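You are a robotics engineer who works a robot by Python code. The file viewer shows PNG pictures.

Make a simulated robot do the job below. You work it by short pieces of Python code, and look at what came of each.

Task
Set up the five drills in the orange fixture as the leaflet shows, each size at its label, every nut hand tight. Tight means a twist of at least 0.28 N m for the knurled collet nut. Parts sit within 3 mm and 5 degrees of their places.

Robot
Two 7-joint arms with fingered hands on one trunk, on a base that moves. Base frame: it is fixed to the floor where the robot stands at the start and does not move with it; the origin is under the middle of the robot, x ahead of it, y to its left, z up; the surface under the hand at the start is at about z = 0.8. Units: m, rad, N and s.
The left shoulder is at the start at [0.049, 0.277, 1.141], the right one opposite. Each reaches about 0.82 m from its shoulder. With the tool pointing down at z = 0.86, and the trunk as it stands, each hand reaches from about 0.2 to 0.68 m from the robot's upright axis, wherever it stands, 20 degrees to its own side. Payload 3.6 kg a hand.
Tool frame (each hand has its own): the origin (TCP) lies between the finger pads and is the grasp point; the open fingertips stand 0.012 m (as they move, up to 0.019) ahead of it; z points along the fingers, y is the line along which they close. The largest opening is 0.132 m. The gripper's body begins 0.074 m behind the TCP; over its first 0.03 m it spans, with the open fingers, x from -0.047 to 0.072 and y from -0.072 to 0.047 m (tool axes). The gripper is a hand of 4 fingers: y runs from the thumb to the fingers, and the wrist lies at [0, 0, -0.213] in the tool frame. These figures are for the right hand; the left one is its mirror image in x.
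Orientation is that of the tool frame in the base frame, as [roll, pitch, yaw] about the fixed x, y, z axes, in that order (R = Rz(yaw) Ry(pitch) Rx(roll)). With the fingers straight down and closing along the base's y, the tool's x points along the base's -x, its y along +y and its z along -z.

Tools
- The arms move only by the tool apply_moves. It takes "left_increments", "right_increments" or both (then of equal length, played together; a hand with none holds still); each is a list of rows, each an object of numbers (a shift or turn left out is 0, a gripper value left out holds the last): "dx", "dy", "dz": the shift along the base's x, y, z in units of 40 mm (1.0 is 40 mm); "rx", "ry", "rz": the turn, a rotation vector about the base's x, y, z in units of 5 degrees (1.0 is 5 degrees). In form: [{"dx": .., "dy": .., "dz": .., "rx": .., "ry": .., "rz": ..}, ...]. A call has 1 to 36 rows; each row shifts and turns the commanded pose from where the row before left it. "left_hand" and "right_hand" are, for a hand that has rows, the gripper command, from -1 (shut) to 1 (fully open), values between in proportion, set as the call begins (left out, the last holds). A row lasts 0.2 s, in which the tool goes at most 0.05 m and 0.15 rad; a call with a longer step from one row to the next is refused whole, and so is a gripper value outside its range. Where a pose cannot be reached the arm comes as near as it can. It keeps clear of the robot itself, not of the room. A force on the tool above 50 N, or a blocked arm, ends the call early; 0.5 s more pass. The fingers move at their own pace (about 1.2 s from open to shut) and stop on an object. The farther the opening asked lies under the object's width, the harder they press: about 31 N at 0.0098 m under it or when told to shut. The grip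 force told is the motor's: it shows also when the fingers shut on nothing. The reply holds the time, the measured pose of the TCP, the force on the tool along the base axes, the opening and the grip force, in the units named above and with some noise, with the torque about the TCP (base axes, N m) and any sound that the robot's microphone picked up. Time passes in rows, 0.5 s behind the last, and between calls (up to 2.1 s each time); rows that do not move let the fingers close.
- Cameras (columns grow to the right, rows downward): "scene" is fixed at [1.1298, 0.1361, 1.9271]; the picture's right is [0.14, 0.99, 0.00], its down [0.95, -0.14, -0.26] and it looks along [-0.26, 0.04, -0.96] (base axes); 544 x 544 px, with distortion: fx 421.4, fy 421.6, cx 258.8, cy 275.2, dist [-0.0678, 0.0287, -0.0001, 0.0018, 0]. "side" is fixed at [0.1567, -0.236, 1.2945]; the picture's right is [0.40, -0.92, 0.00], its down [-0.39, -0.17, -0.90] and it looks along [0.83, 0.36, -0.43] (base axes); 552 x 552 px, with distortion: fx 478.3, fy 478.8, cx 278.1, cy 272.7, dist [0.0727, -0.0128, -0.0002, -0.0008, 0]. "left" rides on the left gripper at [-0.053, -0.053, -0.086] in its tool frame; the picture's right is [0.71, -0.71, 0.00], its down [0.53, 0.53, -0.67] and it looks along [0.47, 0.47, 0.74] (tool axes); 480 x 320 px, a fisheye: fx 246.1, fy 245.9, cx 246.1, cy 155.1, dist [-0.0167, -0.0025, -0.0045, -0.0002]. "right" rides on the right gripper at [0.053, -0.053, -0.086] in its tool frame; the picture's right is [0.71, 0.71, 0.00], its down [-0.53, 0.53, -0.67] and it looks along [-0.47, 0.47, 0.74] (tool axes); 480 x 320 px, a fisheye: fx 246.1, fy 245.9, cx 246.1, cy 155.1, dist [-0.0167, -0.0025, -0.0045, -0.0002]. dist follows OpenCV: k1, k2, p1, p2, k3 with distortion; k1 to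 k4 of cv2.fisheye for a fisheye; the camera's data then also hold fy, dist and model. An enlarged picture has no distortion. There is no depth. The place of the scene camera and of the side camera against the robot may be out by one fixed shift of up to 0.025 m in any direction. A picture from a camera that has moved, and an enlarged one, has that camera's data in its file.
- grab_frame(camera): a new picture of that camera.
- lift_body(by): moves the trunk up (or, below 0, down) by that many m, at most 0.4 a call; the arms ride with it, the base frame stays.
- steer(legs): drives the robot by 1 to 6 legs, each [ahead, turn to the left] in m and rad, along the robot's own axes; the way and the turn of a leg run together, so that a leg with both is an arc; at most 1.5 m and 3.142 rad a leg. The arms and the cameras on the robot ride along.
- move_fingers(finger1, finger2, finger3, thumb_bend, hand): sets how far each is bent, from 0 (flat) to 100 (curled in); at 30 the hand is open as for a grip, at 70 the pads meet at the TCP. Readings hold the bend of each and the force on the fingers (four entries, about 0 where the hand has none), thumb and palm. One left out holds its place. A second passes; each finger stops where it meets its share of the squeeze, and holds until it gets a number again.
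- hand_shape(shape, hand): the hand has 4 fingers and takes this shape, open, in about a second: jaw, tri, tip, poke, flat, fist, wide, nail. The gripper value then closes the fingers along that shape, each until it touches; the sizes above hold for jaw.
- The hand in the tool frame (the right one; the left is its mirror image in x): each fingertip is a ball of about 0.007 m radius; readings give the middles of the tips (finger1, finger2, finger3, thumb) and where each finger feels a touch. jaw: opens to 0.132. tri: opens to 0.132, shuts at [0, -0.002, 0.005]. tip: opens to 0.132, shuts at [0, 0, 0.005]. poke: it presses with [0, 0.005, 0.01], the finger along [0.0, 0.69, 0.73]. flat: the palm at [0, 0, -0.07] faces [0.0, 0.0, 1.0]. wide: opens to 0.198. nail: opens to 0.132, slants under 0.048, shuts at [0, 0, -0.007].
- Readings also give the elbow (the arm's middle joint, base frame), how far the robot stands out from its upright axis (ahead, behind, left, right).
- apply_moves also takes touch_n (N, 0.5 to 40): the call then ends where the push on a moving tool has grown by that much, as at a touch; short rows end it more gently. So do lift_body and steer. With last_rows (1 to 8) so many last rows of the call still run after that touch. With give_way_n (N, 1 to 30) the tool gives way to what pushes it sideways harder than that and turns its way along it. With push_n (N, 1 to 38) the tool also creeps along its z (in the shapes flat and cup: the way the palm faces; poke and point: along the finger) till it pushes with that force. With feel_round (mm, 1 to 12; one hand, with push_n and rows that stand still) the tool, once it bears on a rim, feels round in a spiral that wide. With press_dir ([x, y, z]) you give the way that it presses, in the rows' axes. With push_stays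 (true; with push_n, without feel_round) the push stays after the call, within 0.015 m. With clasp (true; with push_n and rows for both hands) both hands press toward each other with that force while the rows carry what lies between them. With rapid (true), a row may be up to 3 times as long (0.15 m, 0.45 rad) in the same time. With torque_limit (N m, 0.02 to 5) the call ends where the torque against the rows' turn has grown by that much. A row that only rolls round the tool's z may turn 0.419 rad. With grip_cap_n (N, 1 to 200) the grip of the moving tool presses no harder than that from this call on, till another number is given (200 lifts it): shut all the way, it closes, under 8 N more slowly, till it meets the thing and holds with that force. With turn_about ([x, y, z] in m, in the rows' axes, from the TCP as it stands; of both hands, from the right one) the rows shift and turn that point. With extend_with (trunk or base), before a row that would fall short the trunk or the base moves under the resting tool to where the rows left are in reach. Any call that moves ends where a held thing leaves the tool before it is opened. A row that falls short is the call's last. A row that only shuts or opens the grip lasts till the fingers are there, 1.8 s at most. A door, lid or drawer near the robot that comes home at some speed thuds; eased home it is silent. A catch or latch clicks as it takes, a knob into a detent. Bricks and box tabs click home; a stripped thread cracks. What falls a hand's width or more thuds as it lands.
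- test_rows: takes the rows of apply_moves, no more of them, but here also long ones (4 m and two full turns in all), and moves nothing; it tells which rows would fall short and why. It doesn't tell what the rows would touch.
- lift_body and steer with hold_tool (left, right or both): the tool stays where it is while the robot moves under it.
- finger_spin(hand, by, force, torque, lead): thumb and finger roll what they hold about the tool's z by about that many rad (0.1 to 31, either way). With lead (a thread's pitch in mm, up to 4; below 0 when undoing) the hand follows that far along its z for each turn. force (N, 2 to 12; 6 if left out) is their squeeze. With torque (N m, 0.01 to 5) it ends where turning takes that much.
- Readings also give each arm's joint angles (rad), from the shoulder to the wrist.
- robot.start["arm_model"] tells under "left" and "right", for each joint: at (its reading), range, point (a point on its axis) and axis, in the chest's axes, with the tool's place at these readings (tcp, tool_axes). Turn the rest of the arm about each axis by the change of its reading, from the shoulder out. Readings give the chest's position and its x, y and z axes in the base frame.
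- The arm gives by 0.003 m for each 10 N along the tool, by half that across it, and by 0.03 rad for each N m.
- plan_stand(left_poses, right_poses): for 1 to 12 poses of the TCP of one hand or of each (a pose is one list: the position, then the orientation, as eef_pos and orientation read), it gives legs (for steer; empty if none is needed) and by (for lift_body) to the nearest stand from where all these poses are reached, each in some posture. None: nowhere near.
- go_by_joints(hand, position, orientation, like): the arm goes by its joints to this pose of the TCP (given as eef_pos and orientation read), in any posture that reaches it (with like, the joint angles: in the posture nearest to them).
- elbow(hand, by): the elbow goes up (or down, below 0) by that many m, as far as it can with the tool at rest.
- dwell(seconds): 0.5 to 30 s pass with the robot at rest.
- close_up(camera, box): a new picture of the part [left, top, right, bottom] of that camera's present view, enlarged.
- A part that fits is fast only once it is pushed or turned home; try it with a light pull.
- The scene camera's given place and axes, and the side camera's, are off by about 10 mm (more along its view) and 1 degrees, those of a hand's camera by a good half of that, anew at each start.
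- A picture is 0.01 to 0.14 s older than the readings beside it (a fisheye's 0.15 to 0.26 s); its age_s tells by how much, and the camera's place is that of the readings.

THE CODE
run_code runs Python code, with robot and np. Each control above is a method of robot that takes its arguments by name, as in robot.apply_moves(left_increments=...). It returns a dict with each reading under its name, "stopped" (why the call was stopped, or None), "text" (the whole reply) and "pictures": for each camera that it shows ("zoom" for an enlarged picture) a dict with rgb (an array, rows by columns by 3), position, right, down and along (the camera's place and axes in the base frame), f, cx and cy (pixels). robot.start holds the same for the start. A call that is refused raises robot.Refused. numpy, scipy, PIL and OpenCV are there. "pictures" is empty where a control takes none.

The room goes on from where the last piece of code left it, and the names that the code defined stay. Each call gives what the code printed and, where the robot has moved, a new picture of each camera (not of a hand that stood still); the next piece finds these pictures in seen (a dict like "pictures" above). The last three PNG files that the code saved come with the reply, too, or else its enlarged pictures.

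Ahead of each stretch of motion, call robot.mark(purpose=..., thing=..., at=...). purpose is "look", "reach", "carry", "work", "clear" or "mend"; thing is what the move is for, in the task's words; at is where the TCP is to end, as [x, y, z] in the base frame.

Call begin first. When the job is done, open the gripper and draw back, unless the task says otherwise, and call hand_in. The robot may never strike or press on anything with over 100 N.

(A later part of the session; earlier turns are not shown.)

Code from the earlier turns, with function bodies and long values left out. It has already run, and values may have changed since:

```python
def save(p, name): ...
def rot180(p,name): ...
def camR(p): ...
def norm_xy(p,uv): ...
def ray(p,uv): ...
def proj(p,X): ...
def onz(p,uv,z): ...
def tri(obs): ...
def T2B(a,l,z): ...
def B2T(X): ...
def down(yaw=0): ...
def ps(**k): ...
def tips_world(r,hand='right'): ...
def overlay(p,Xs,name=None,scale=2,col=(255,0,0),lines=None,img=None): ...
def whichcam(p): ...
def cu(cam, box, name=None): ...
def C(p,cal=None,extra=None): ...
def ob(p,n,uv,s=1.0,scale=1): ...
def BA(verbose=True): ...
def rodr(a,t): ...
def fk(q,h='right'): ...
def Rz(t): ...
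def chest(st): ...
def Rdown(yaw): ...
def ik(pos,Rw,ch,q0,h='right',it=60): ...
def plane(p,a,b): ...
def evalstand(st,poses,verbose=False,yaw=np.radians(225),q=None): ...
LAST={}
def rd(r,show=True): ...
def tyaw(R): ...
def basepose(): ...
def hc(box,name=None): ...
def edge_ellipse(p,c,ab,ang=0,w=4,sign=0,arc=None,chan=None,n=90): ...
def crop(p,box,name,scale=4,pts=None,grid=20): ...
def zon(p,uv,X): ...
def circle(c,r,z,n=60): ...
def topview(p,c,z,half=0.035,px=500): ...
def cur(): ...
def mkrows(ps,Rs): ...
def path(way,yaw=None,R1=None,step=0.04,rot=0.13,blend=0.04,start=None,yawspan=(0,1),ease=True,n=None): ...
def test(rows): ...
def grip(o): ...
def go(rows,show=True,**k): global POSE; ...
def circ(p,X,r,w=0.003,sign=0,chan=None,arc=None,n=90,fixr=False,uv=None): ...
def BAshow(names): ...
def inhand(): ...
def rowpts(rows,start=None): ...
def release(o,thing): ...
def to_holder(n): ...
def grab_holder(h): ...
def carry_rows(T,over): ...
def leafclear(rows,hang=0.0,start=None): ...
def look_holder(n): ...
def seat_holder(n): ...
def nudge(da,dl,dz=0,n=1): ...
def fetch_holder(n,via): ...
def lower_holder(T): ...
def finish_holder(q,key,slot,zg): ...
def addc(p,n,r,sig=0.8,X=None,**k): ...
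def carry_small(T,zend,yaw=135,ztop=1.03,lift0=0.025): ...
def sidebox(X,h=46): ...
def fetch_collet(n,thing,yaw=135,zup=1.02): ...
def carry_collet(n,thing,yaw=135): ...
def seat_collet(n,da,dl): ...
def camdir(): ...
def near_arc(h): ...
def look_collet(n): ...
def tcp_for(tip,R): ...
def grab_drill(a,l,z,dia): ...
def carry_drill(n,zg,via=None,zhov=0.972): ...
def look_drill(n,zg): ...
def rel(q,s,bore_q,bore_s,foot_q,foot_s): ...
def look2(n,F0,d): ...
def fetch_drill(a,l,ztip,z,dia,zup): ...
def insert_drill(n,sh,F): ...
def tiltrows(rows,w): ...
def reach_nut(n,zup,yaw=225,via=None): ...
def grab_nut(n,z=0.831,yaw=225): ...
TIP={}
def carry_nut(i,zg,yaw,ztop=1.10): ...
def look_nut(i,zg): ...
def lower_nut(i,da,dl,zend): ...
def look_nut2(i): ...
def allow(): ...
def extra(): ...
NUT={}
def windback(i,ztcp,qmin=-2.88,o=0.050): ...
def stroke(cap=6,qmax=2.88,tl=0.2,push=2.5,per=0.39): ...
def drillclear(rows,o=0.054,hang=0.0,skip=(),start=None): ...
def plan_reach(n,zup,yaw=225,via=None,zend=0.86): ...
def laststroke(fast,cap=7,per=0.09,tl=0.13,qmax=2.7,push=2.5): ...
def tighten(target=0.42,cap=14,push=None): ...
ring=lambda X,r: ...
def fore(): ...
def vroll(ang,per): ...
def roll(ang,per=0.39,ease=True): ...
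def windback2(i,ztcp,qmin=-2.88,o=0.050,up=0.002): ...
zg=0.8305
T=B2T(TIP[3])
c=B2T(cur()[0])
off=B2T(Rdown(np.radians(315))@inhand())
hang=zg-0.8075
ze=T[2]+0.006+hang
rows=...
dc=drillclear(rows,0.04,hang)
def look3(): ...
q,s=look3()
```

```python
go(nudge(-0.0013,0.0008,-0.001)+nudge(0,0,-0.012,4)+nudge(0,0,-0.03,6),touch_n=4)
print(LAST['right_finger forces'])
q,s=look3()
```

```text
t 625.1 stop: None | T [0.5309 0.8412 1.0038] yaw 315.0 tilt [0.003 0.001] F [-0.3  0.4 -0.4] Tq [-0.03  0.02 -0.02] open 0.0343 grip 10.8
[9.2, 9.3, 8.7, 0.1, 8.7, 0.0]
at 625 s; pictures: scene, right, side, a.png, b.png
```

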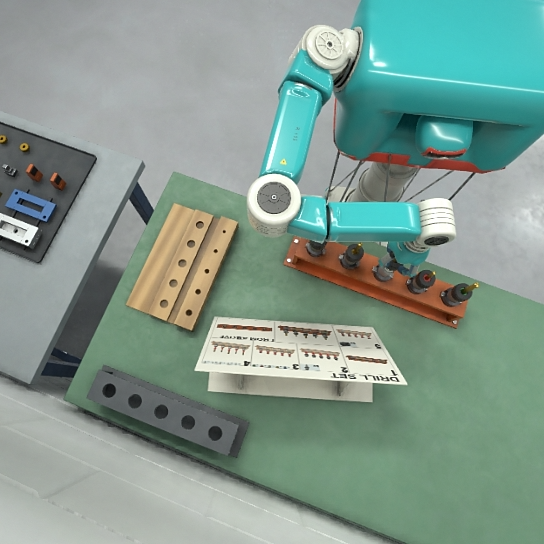

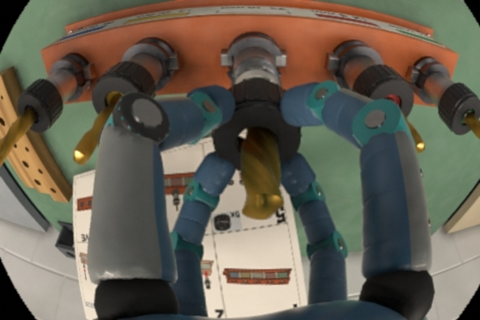

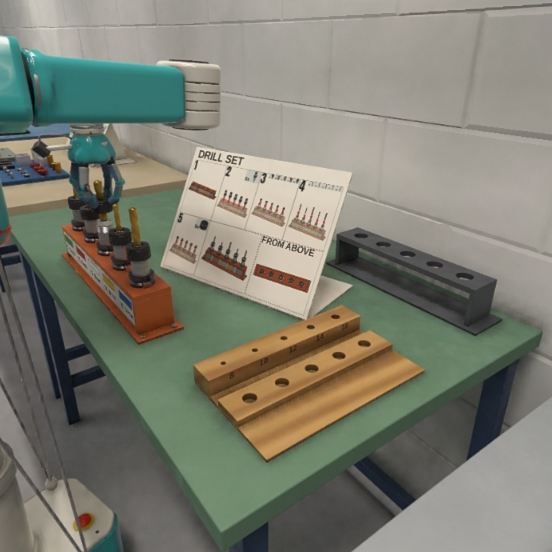

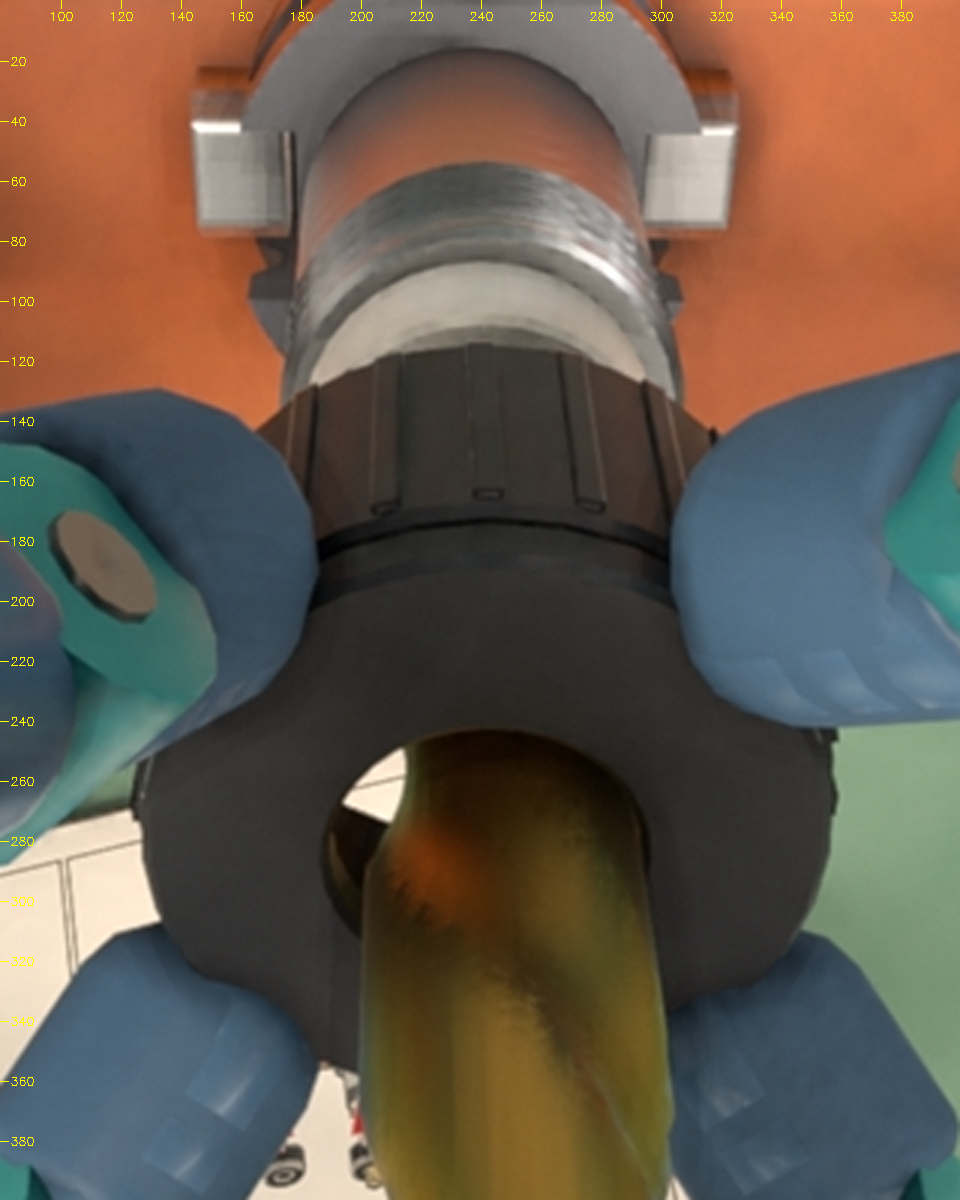

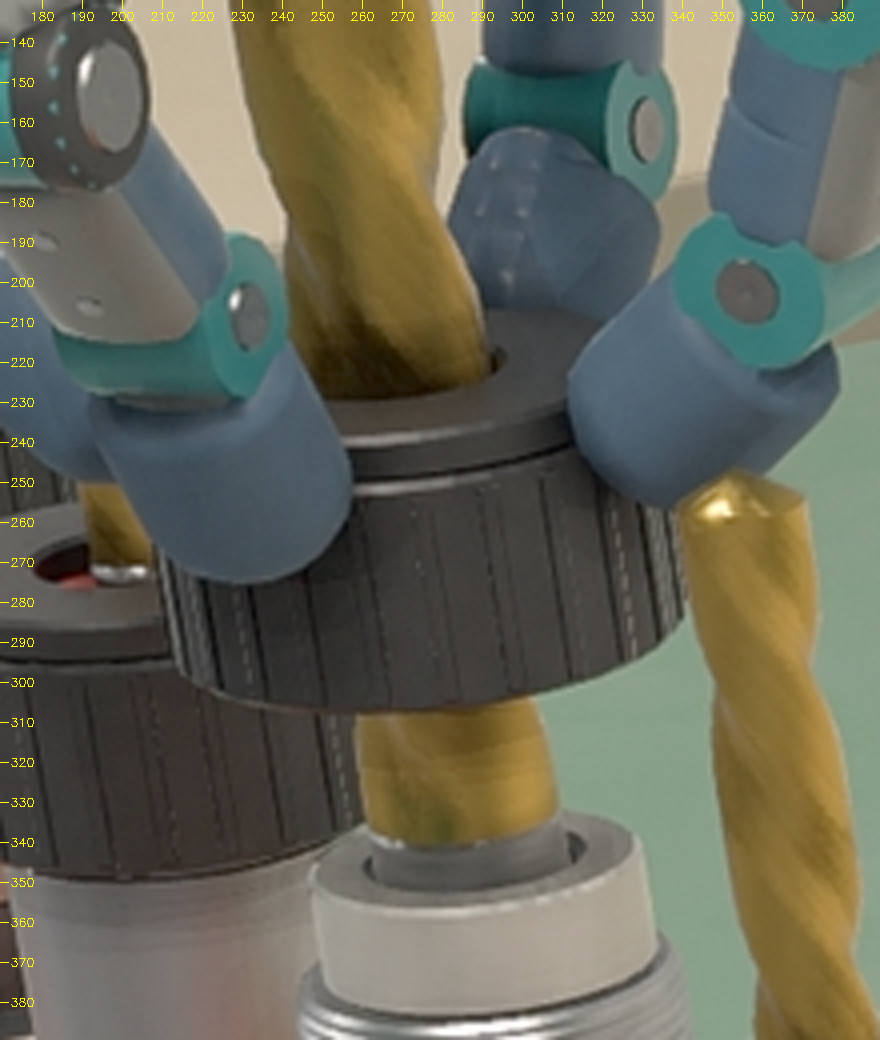

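```python
go(nudge(0.0003,0.0003,-0.024,5)+nudge(0,0,-0.014,11),touch_n=2.5)
print(LAST['right_finger forces'],LAST['right_touch'],'top',cur()[0][2]-(zg-0.8312))
q,s=look_nut2(3)
s3=cu('side',sidebox(TIP[3]-[0,0,0.02],46));s3=dict(s3,rgb=np.clip(255*(s3['rgb']/255.)**0.6,0,255).astype(np.uint8));p,R=cur();overlay(C(s3),[TIP[3],p+R@[0,0,-0.07]],'c.png')
```

```text
t 628.3 stop: stopped in row 14 (right hand): the force on the tool changed by as much as was asked; the commanded pose now lies on the row's line, as far along as the tool got | T [0.5308 0.8424 0.9708] yaw 315.0 tilt [0.003 0.001] F [ 0.6  1.2 -3.2] Tq [-0.01  0.03  0.02] open 0.0342 grip 11.4
[9.6, 10.1, 9.3, 0.1, 9.4, 0.0] [[0.0194, 0.0001, 0.0052], [0.0004, 0.0204, 0.0066], [-0.0196, -0.0001, 0.005], [-0.001, -0.0188, 0.0062]] top 0.9715
nut by fingers [0.5317 0.8429 0.9708] mouth [0.5316 0.8424 0.9484]
at 628 s; pictures: scene, right, side, a.png, b.png, c.png
```

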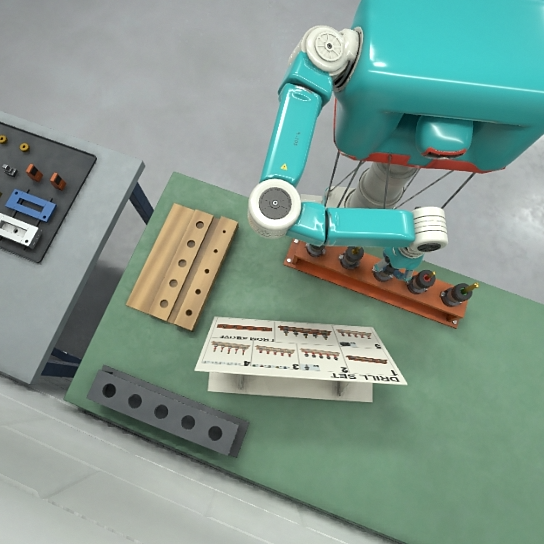

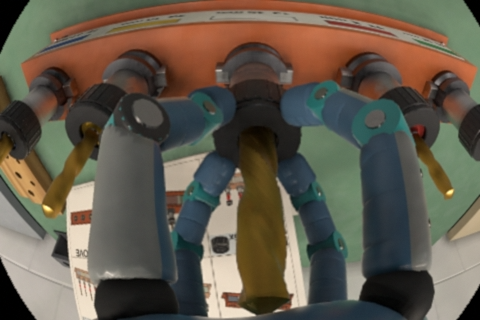

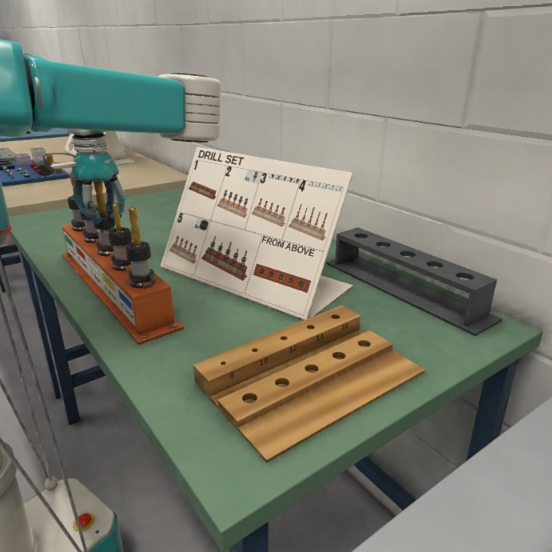

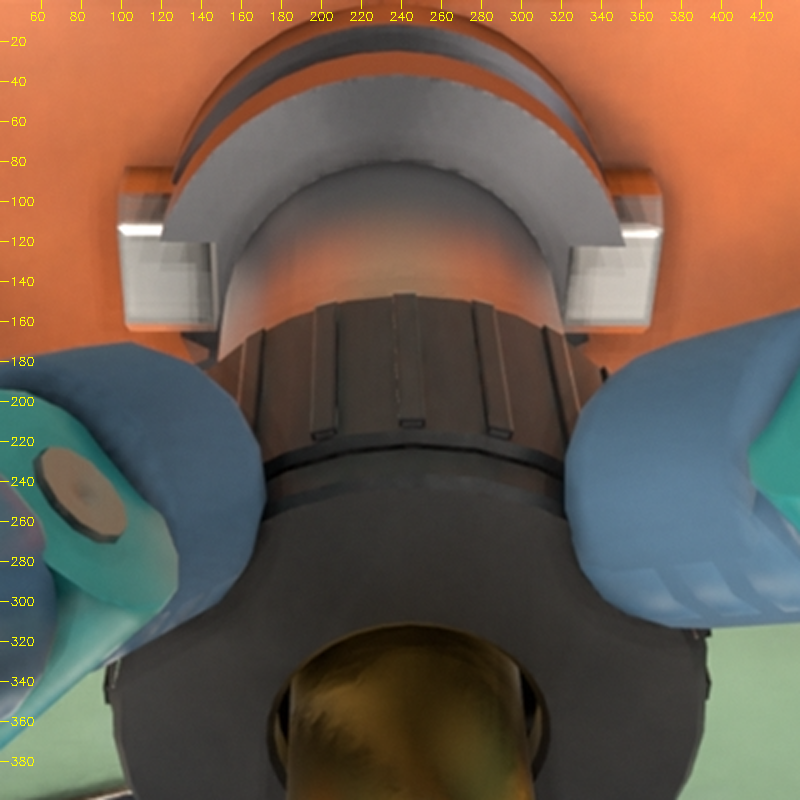

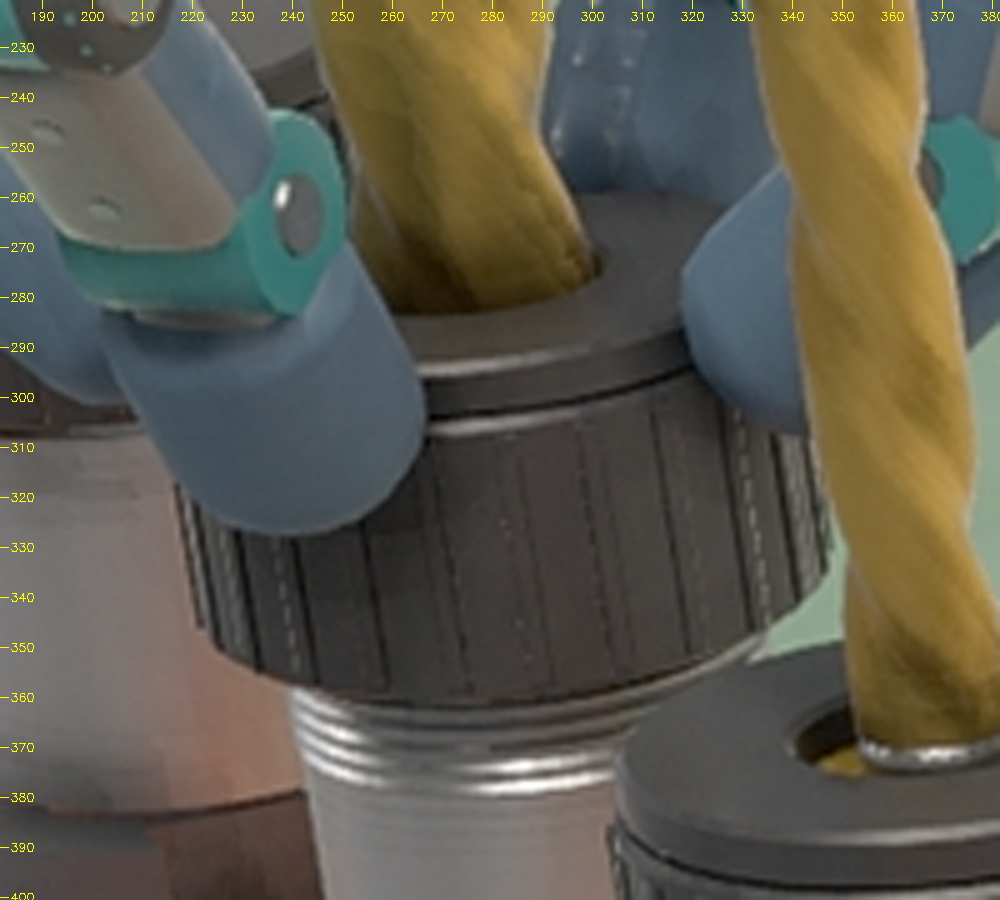

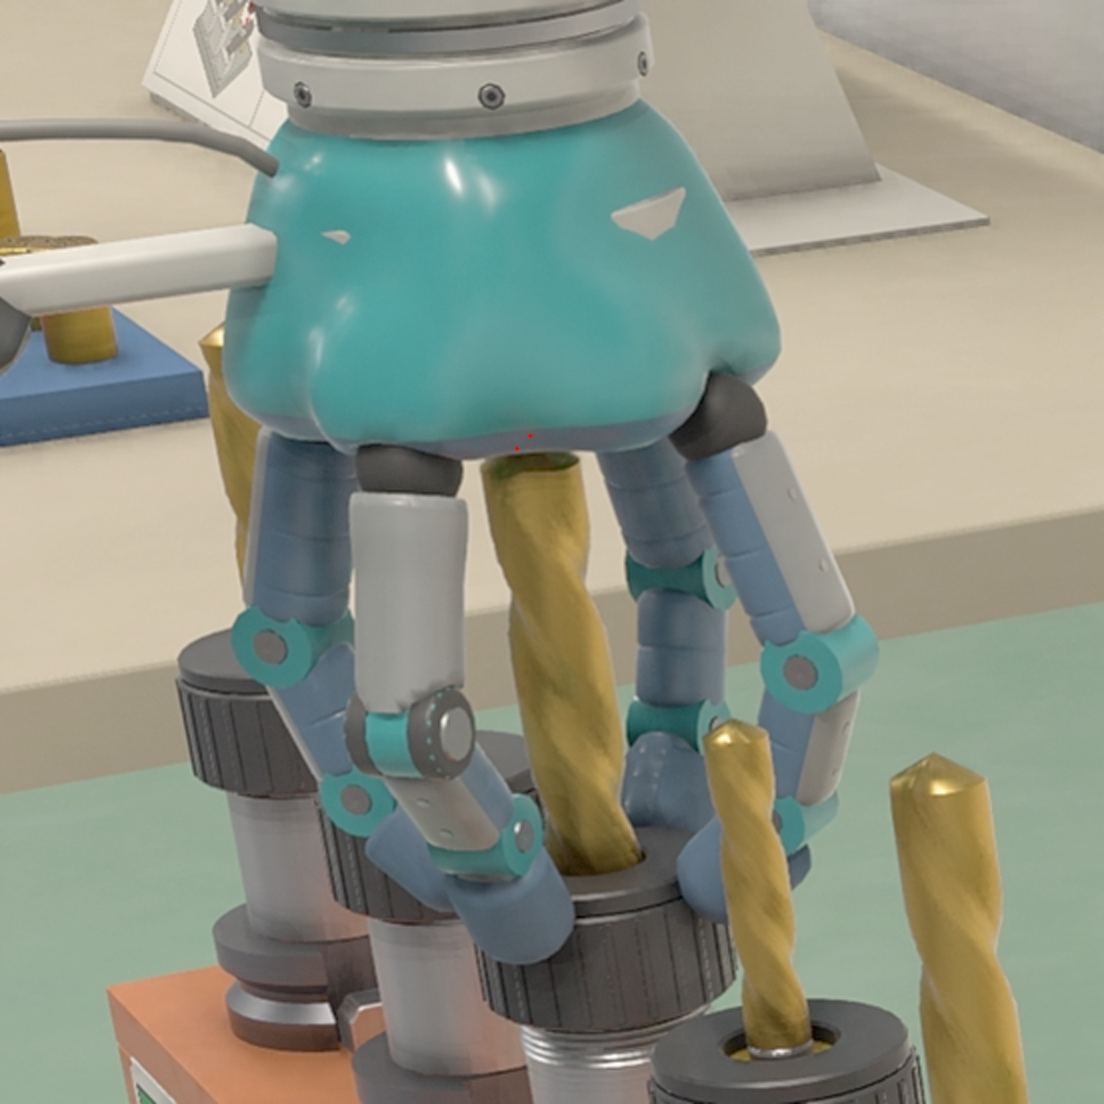

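```python
robot.mark(purpose='work',thing='collet nut on T3',at=list(T2B(0.5316,0.8424,0.970)))
q0=LAST['right_joint angles'][6]
go(roll(2.88-q0),push_n=4,torque_limit=0.25);extra();fore()
turns=(LAST['right_joint angles'][6]-q0)/2/np.pi;top=0.969-0.0015*turns;print(turns,top,cur()[0][2]-top,LAST['right_touch'])
q,s=look_nut2(3)
```

```text
t 631.5 stop: None | T [0.5323 0.8405 0.9693] yaw 35.9 tilt [0.004 0.003] F [1.7 1.1 3.6] Tq [-0.02 -0.02  0.05] open 0.0348 grip 10.4
     | q7 2.766 fing [9.7, 10.8, 10.6, 0.0, 10.7, 0.0]
   elbow [0.5714 0.5668 1.098 ] forearm axis to tips 0.094 leaf 0.294
0.7571000642881461 0.9678643499035677 0.0014356500964323171 [[0.0194, -0.0003, 0.0044], [-0.0004, 0.0191, 0.0064], [-0.0198, -0.0003, 0.0049], [0.0002, -0.0192, 0.0053]]
nut by fingers [0.5326 0.8414 0.9693] mouth [0.5316 0.8424 0.9484]
at 632 s; pictures: scene, right, side, a.png, b.png
```

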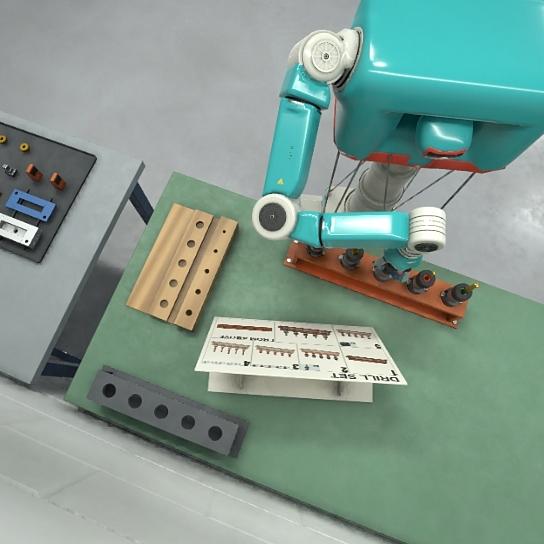

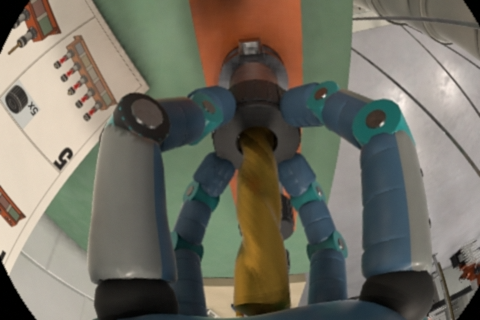

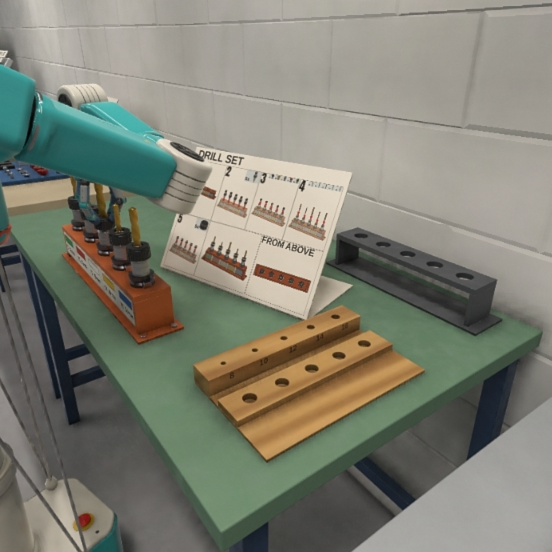

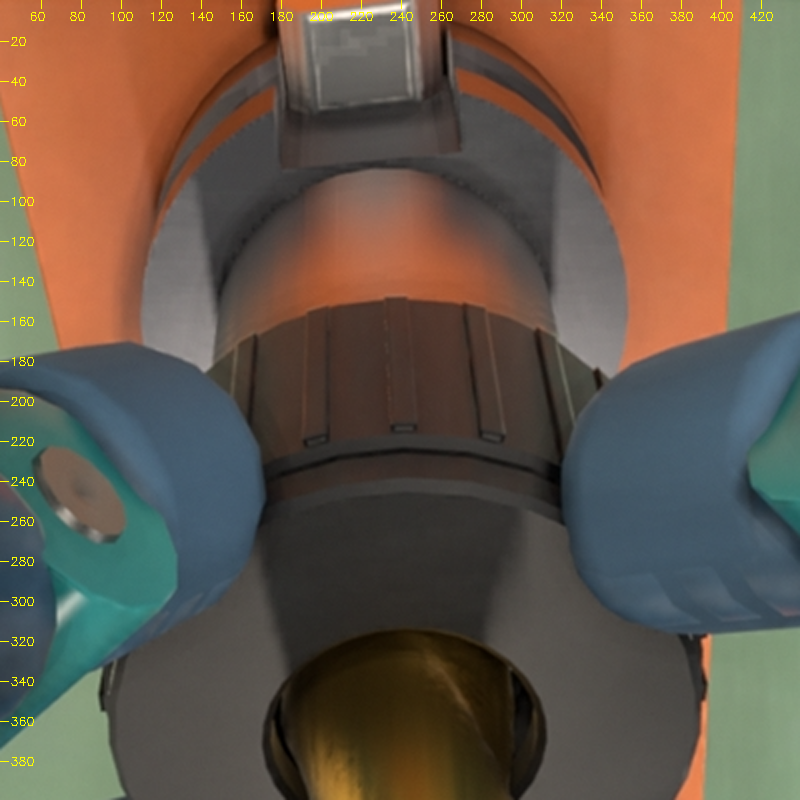

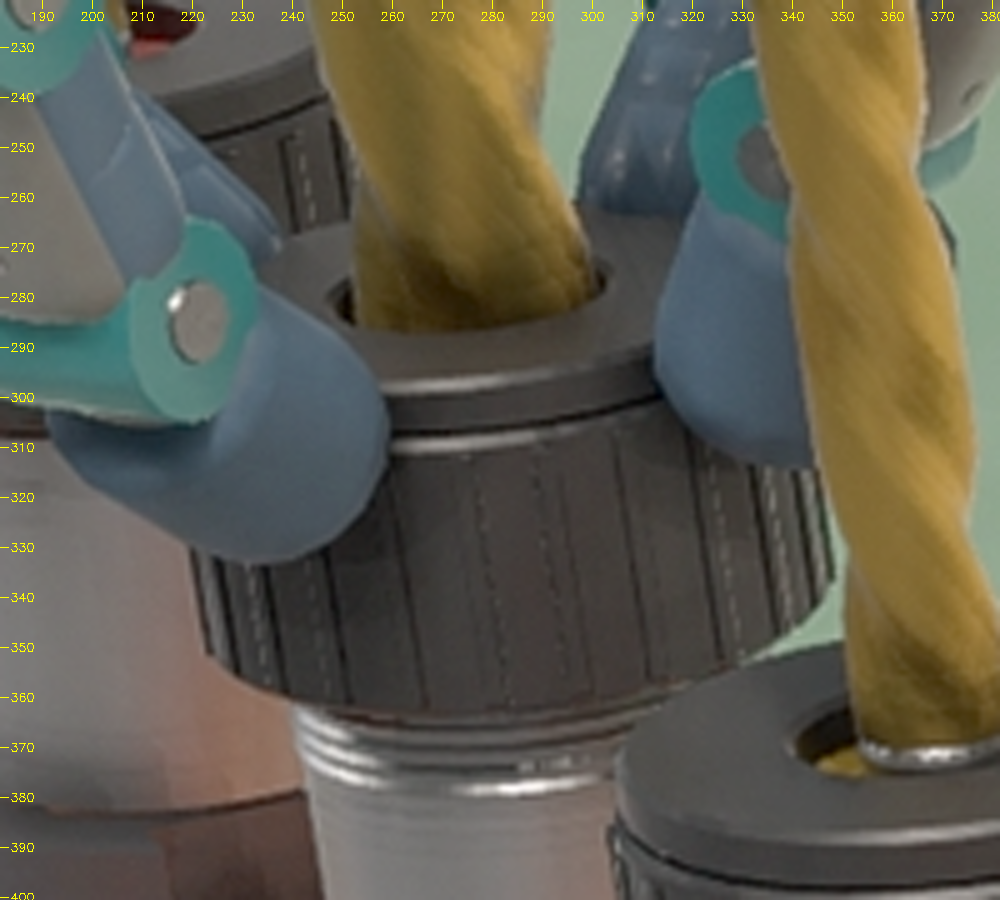

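```python
NUT['off']=np.array([0.0,0.0,0])
windback2(3,0.972,up=0.003);print('palm',LAST['right_finger forces']);assert cur()[0][2]>0.969
t=stroke(qmax=2.85);turns+=t;top-=0.0015*t;print(turns,top,cur()[0][2]-top,LAST['right_touch']);fore()
q,s=look_nut2(3)
```

```text
released at [0.5312 0.8401 0.9697] palm 0.1
t 635.9 stop: None | T [0.5319 0.8435 0.9733] yaw 0.3 tilt [0.001 0.002] F [ 0.5 -0.1 -0.8] Tq [-0.02  0.01  0.02] open 0.0508 grip 0.0
palm [0.0, 0.0, 0.0, 0.0, 0.1, 0.0]
   grip [3.3, 3.1, 3.7, 0.0, 4.0, 0.0] [-0.0006 -0.001   0.    ] 0.036
t 641.2 stop: None | T [0.5311 0.8432 0.9744] yaw 38.3 tilt [ 0.003 -0.   ] F [-0.8 -0.4  1.6] Tq [-0.02  0.01  0.05] open 0.0337 grip 4.8
     | q7 2.798 fing [4.0, 3.3, 4.1, 0.1, 2.0, 0.0]
1.643752252253095 0.9665343716216203 0.007865628378379785 [[0.0201, 0.0017, 0.0108], [-0.0021, 0.0191, 0.0118], [-0.0199, -0.0015, 0.0106], [0.0012, -0.0207, 0.0116]]
   elbow [0.5947 0.5619 1.1513] forearm axis to tips 0.136 leaf 0.303
nut by fingers [0.5307 0.8428 0.9744] mouth [0.5316 0.8424 0.9484]
at 641 s; pictures: scene, right, side, a.png, b.png
```

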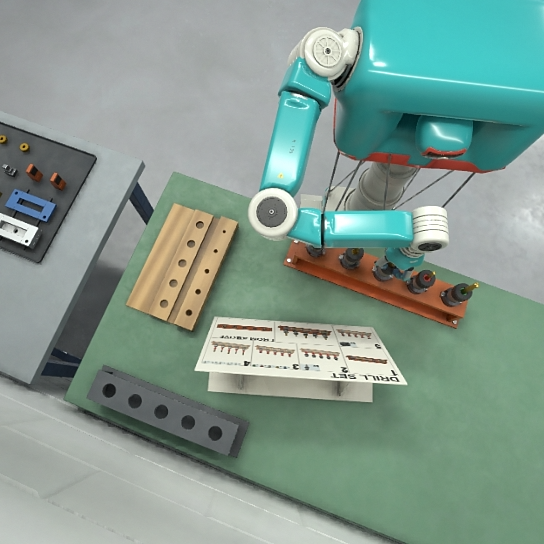

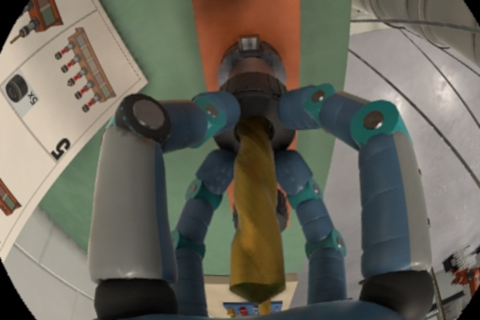

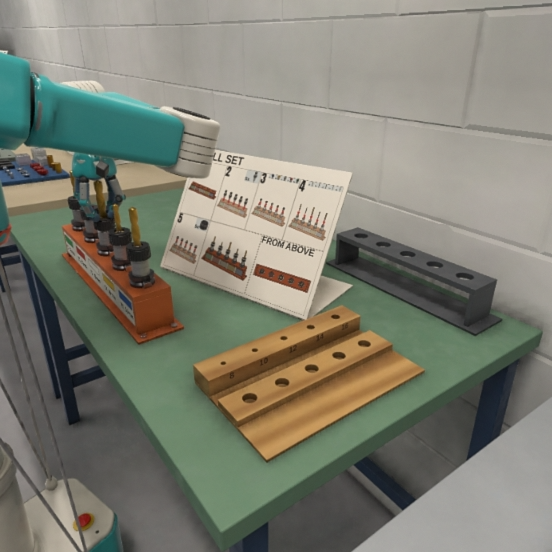

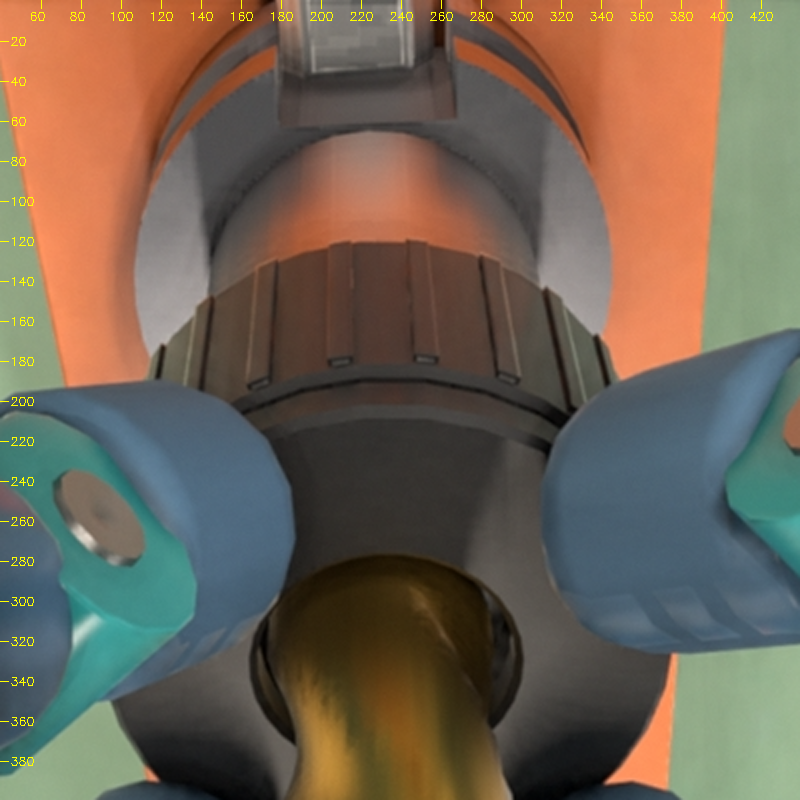

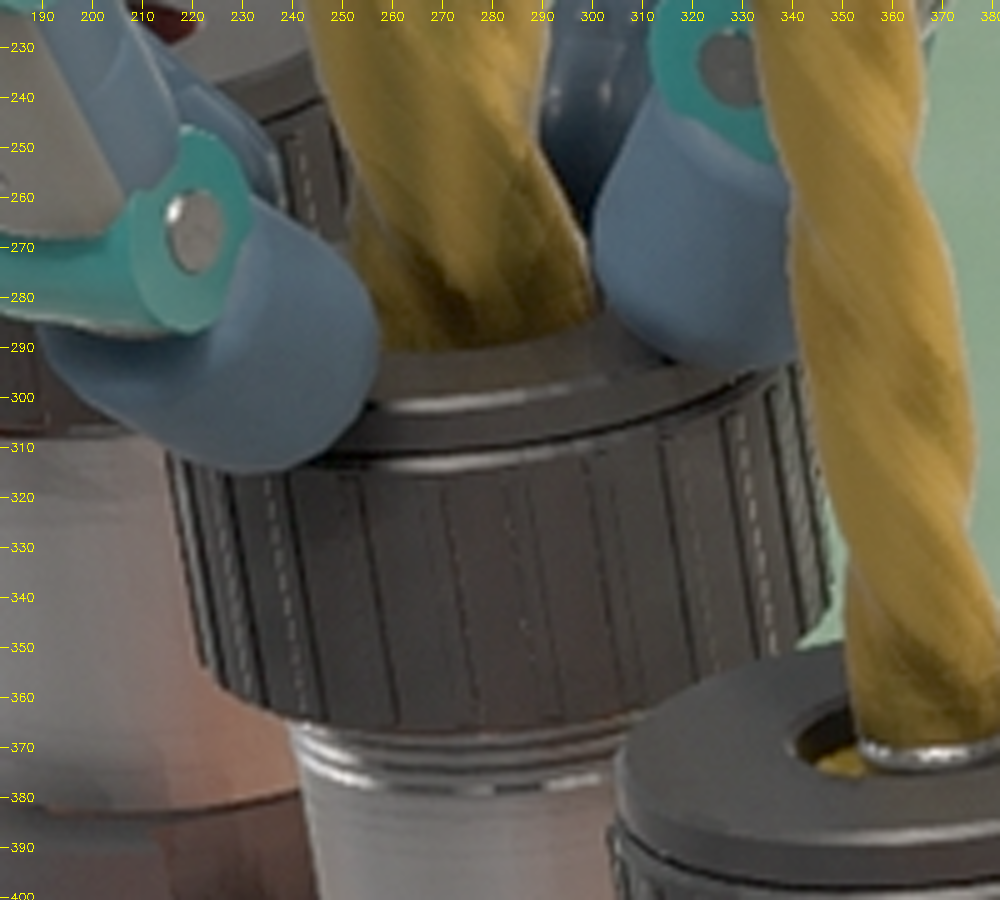

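```python
for z in (0.971,0.9705):
    windback2(3,z,up=0.0);print('palm',LAST['right_finger forces'])
    if LAST['right_finger forces'][5]>2: break
    t=stroke(qmax=2.85,push=3.5);turns+=t;top-=0.0015*t;print(turns,top,cur()[0][2]-top,LAST['right_touch'])
    if LAST['stopped'] or LAST['right_finger forces'][5]>1 or fore()<0.085: break
q,s=look_nut2(3)
```

```text
released at [0.5308 0.8432 0.9729] palm 0.0
t 645.6 stop: None | T [0.5316 0.8424 0.9722] yaw 3.6 tilt [ 0.    -0.002] F [ 0.1 -0.3  0.5] Tq [-0.    0.02 -0.02] open 0.0517 grip 0.0
palm [0.0, 0.0, 0.0, 0.1, 0.1, 0.0]
   grip [5.1, 3.8, 4.9, 0.0, 2.4, 0.1] [ 0.0006 -0.0003  0.    ] 0.0353
t 651.1 stop: None | T [0.5326 0.8438 0.9728] yaw 38.3 tilt [-0.001  0.003] F [-2.   1.9  3.7] Tq [-0.03  0.03  0.07] open 0.035 grip 5.9
     | q7 2.798 fing [5.5, 4.0, 4.7, 0.0, 3.4, 0.0]
2.5388396522019145 0.965191740521697 0.007608259478303014 [[0.0197, -0.0015, 0.011], [-0.0003, 0.0193, 0.0108], [-0.021, -0.0014, 0.0103], [-0.0005, -0.0207, 0.0096]]
   elbow [0.5956 0.5625 1.1533] forearm axis to tips 0.137 leaf 0.303
   released at [0.5321 0.8423 0.9713] palm 0.0
t 656.2 stop: None | T [0.5316 0.8432 0.9712] yaw 3.4 tilt [0.002 0.001] F [ 0.4 -0.5  1.5] Tq [0.   0.   0.02] open 0.0497 grip 0.2
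palm [0.0, 0.0, 0.1, 0.0, 0.1, 0.0]
   grip [5.2, 3.0, 6.4, 0.1, 2.7, 0.0] [-0.0004 -0.0003  0.    ] 0.0338
t 661.6 stop: None | T [0.53   0.8442 0.9716] yaw 38.8 tilt [0.002 0.007] F [-1.6  2.1  1.9] Tq [ 0.04 -0.    0.06] open 0.0328 grip 5.0
     | q7 2.798 fing [4.5, 2.7, 5.5, 0.0, 1.0, 0.0]
3.4329721224921825 0.9638505418162616 0.0077494581837384 [[0.0183, -0.0032, 0.0128], [0.002, 0.0179, 0.0113], [-0.0198, 0.0006, 0.0121], [-0.0019, -0.0228, 0.0113]]
   elbow [0.5977 0.5646 1.1568] forearm axis to tips 0.139 leaf 0.303
nut by fingers [0.5306 0.8443 0.9716] mouth [0.5316 0.8424 0.9484]
at 662 s; pictures: scene, side, a.png, b.png
```

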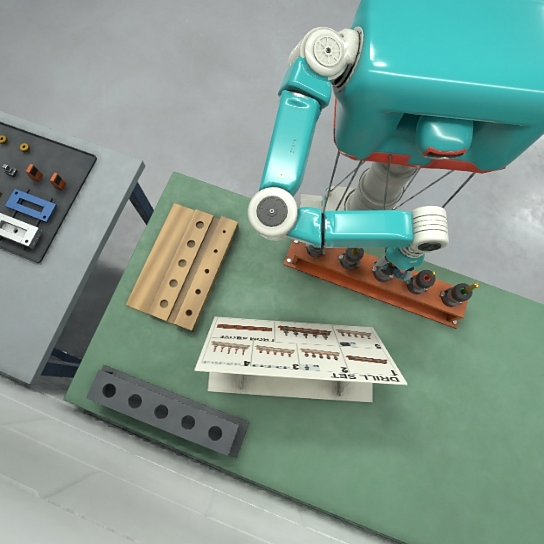

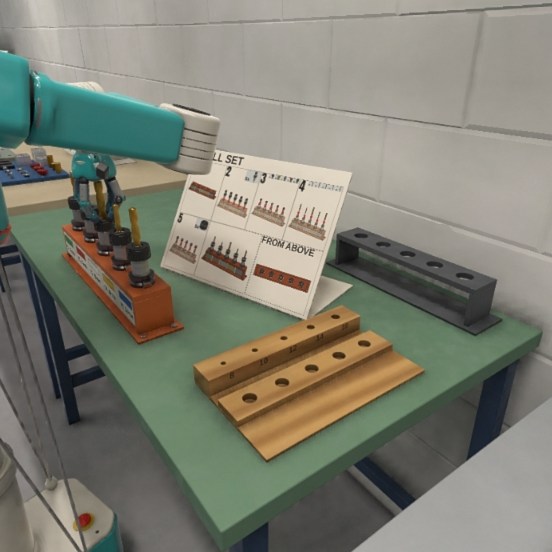

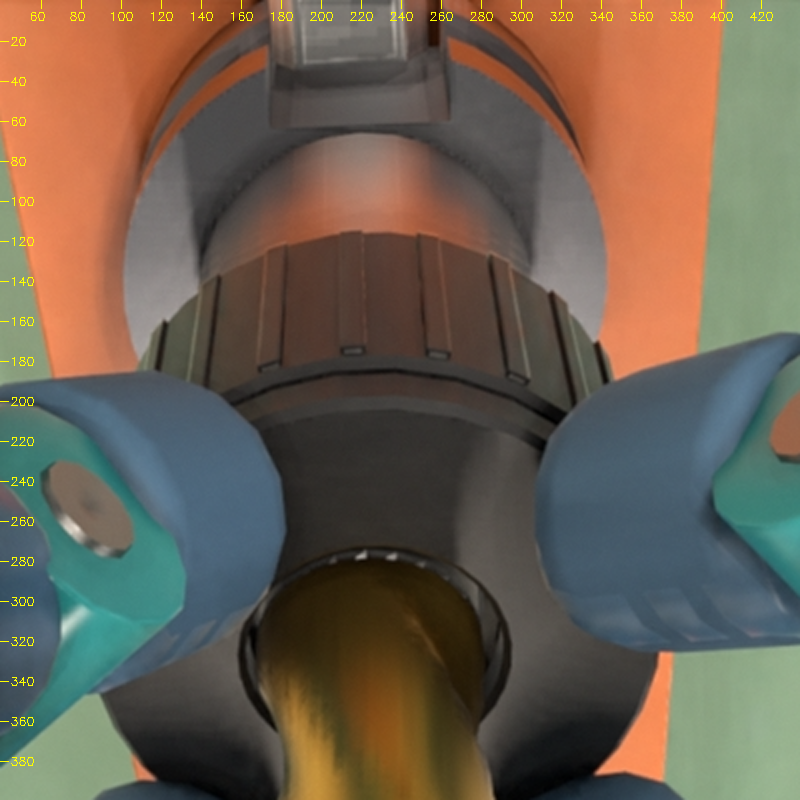

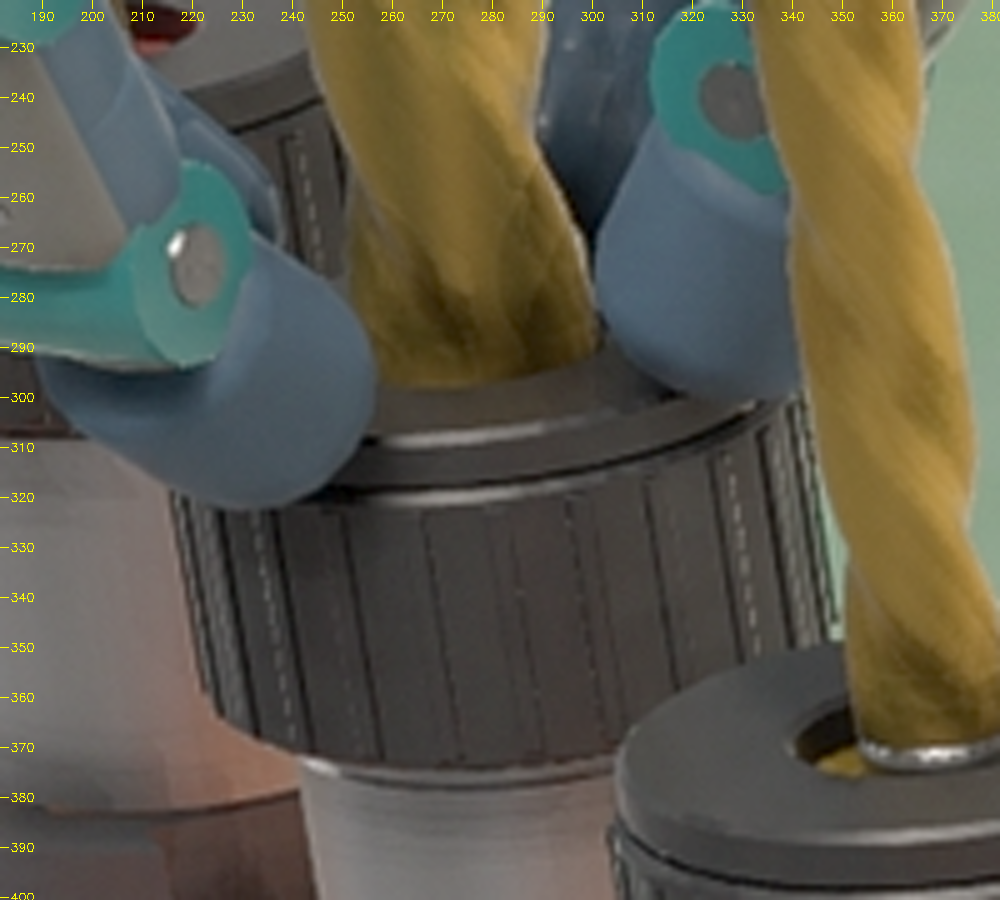

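```python
windback2(3,0.969,up=0.0);print('palm',LAST['right_finger forces']);assert LAST['right_finger forces'][5]<5
t=laststroke(3.3,cap=11,per=0.088,tl=0.22,qmax=2.85,push=5);turns+=t;top-=0.0015*t;print(turns,top,cur()[0][2]-top,LAST['right_touch']);fore()
q,s=look_nut2(3)
```

```text
released at [0.5319 0.8419 0.9717] palm 0.0
t 666.0 stop: None | T [0.5312 0.843  0.9679] yaw 4.0 tilt [0.001 0.004] F [-0.4 -0.9  0.1] Tq [-0.    0.01  0.  ] open 0.0514 grip 0.1
palm [0.0, 0.0, 0.0, 0.1, 0.1, 0.1]
   grip [9.1, 8.8, 10.6, 0.0, 8.5, 0.0] [-0.0003 -0.0008  0.    ] 0.0345 [-0.03, 0.01, -0.04]
t 672.8 stop: stopped in row 19 (right hand): the torque grew by the amount asked; the commanded pose is now the measured one | T [0.5294 0.8426 0.9705] yaw 133.1 tilt [-0.006 -0.005] F [-1.6 -0.9  2.2] Tq [-0.01 -0.02 -0.02] open 0.0347 grip 10.8
    stopped in row 19 (right hand): the torque grew by the amount asked; the commanded pose is now the measured one | q7 1.171 fing [9.0, 8.3, 8.6, 0.0, 6.9, 0.0]
4.06927358497358 0.9628960896225395 0.007603910377460554 [[0.0189, -0.0026, 0.0107], [0.0032, 0.018, 0.0106], [-0.0199, 0.002, 0.0105], [-0.0031, -0.02, 0.0098]]
   elbow [0.602  0.5629 1.1881] forearm axis to tips 0.141 leaf 0.315
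nut by fingers [0.5298 0.8434 0.9705] mouth [0.5316 0.8424 0.9484]
at 673 s; pictures: scene, right, side, a.png, b.png
```

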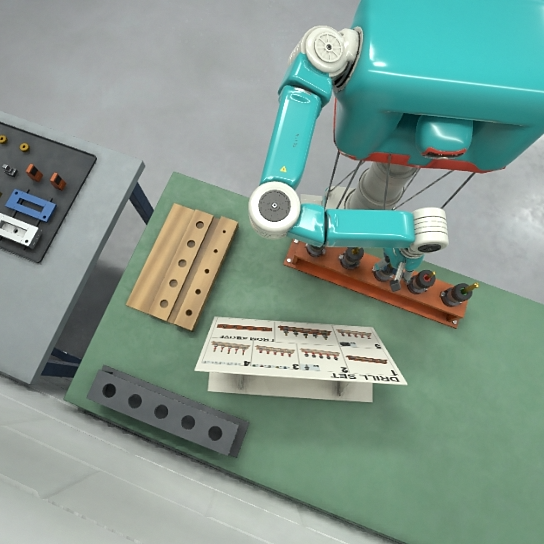

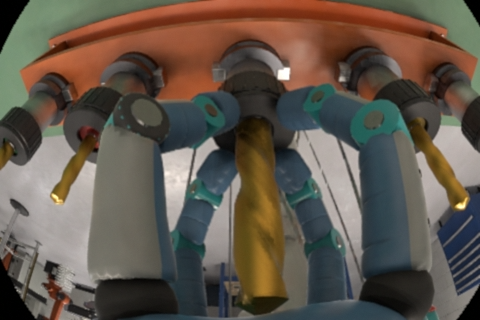

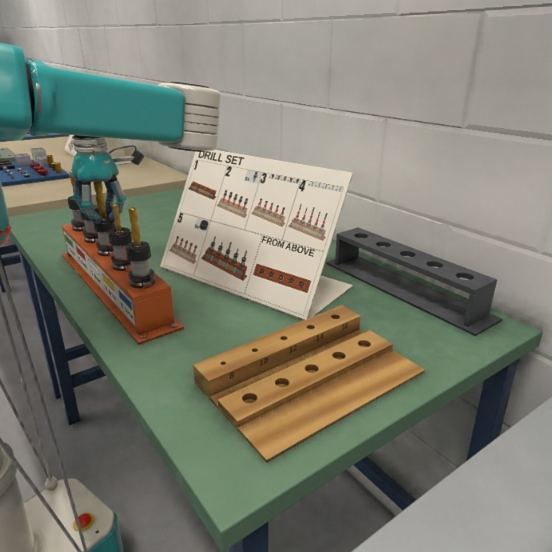

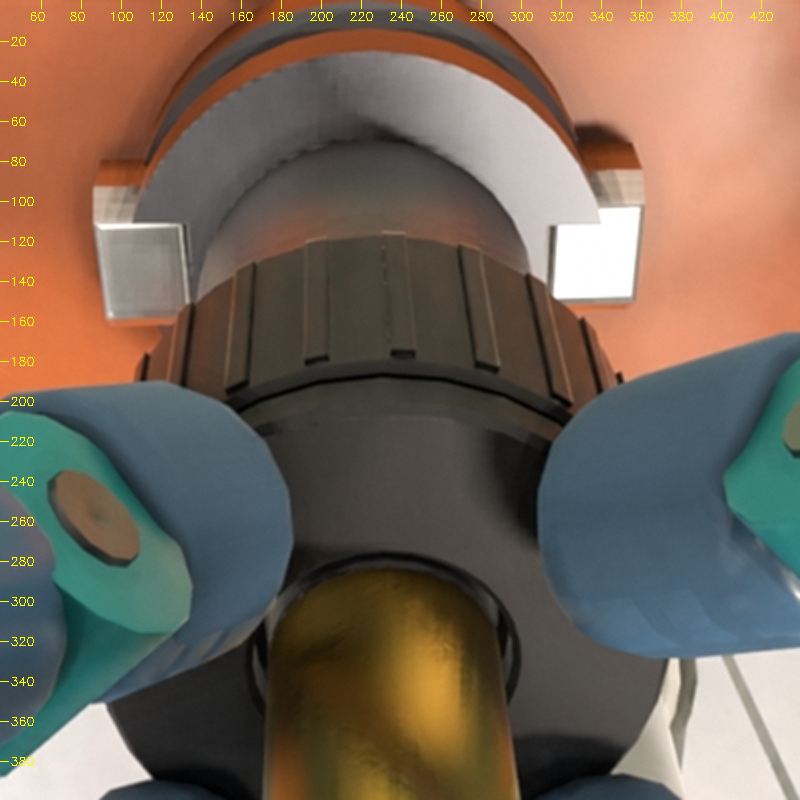

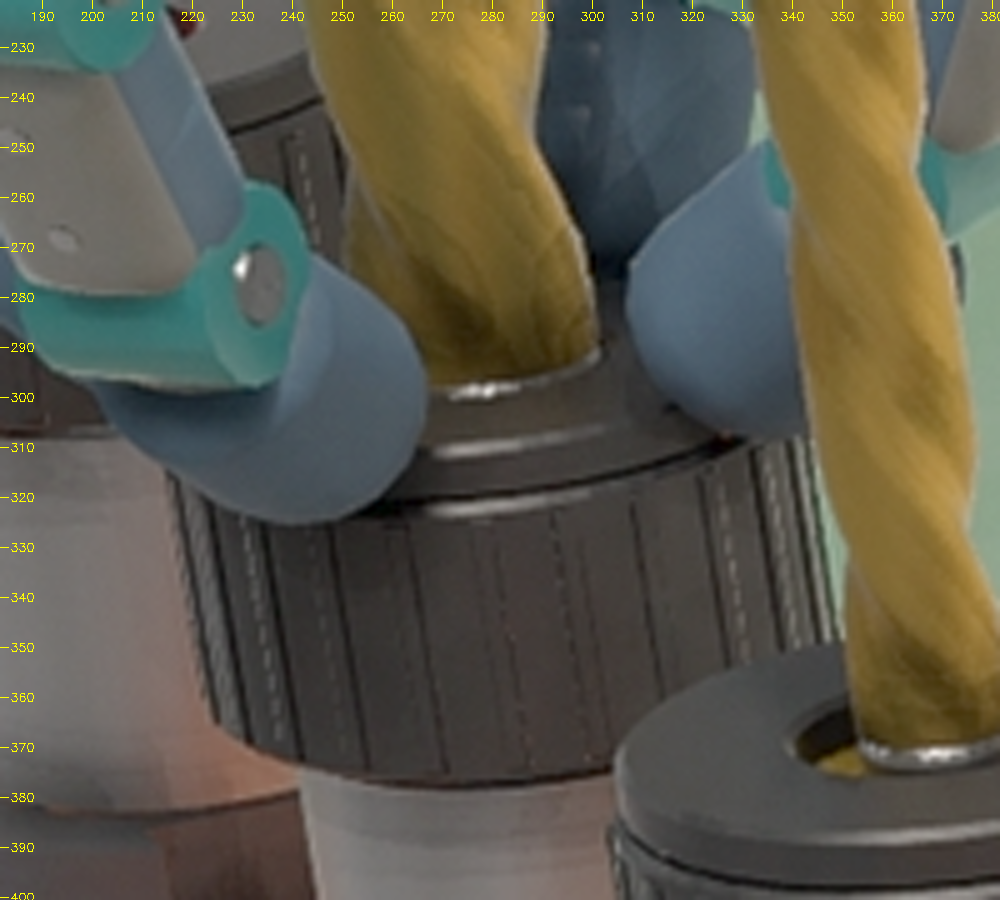

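```python
t0=LAST['right_ft_torque'][2]
go(vroll(0.8,0.023),grip_cap_n=14,push_n=7,torque_limit=0.45-t0);extra()
print(LAST['right_touch'])
q,s=look_nut2(3)
```

```text
t 677.9 stop: stopped in row 12 (right hand): the torque grew by the amount asked; the commanded pose is now the measured one | T [0.5293 0.8428 0.9705] yaw 119.7 tilt [-0.004 -0.001] F [-1.3 -0.6  1.7] Tq [-0.04  0.01  0.19] open 0.0347 grip 14.0
    stopped in row 12 (right hand): the torque grew by the amount asked; the commanded pose is now the measured one | q7 1.401 fing [13.1, 11.0, 12.5, 0.0, 9.2, 0.0]
[[0.0192, -0.001, 0.0094], [0.0009, 0.0185, 0.0113], [-0.0201, -0.0004, 0.011], [-0.0017, -0.0212, 0.01]]
nut by fingers [0.5298 0.8435 0.9705] mouth [0.5316 0.8424 0.9484]
at 678 s; pictures: scene, right, side, a.png, b.png
```

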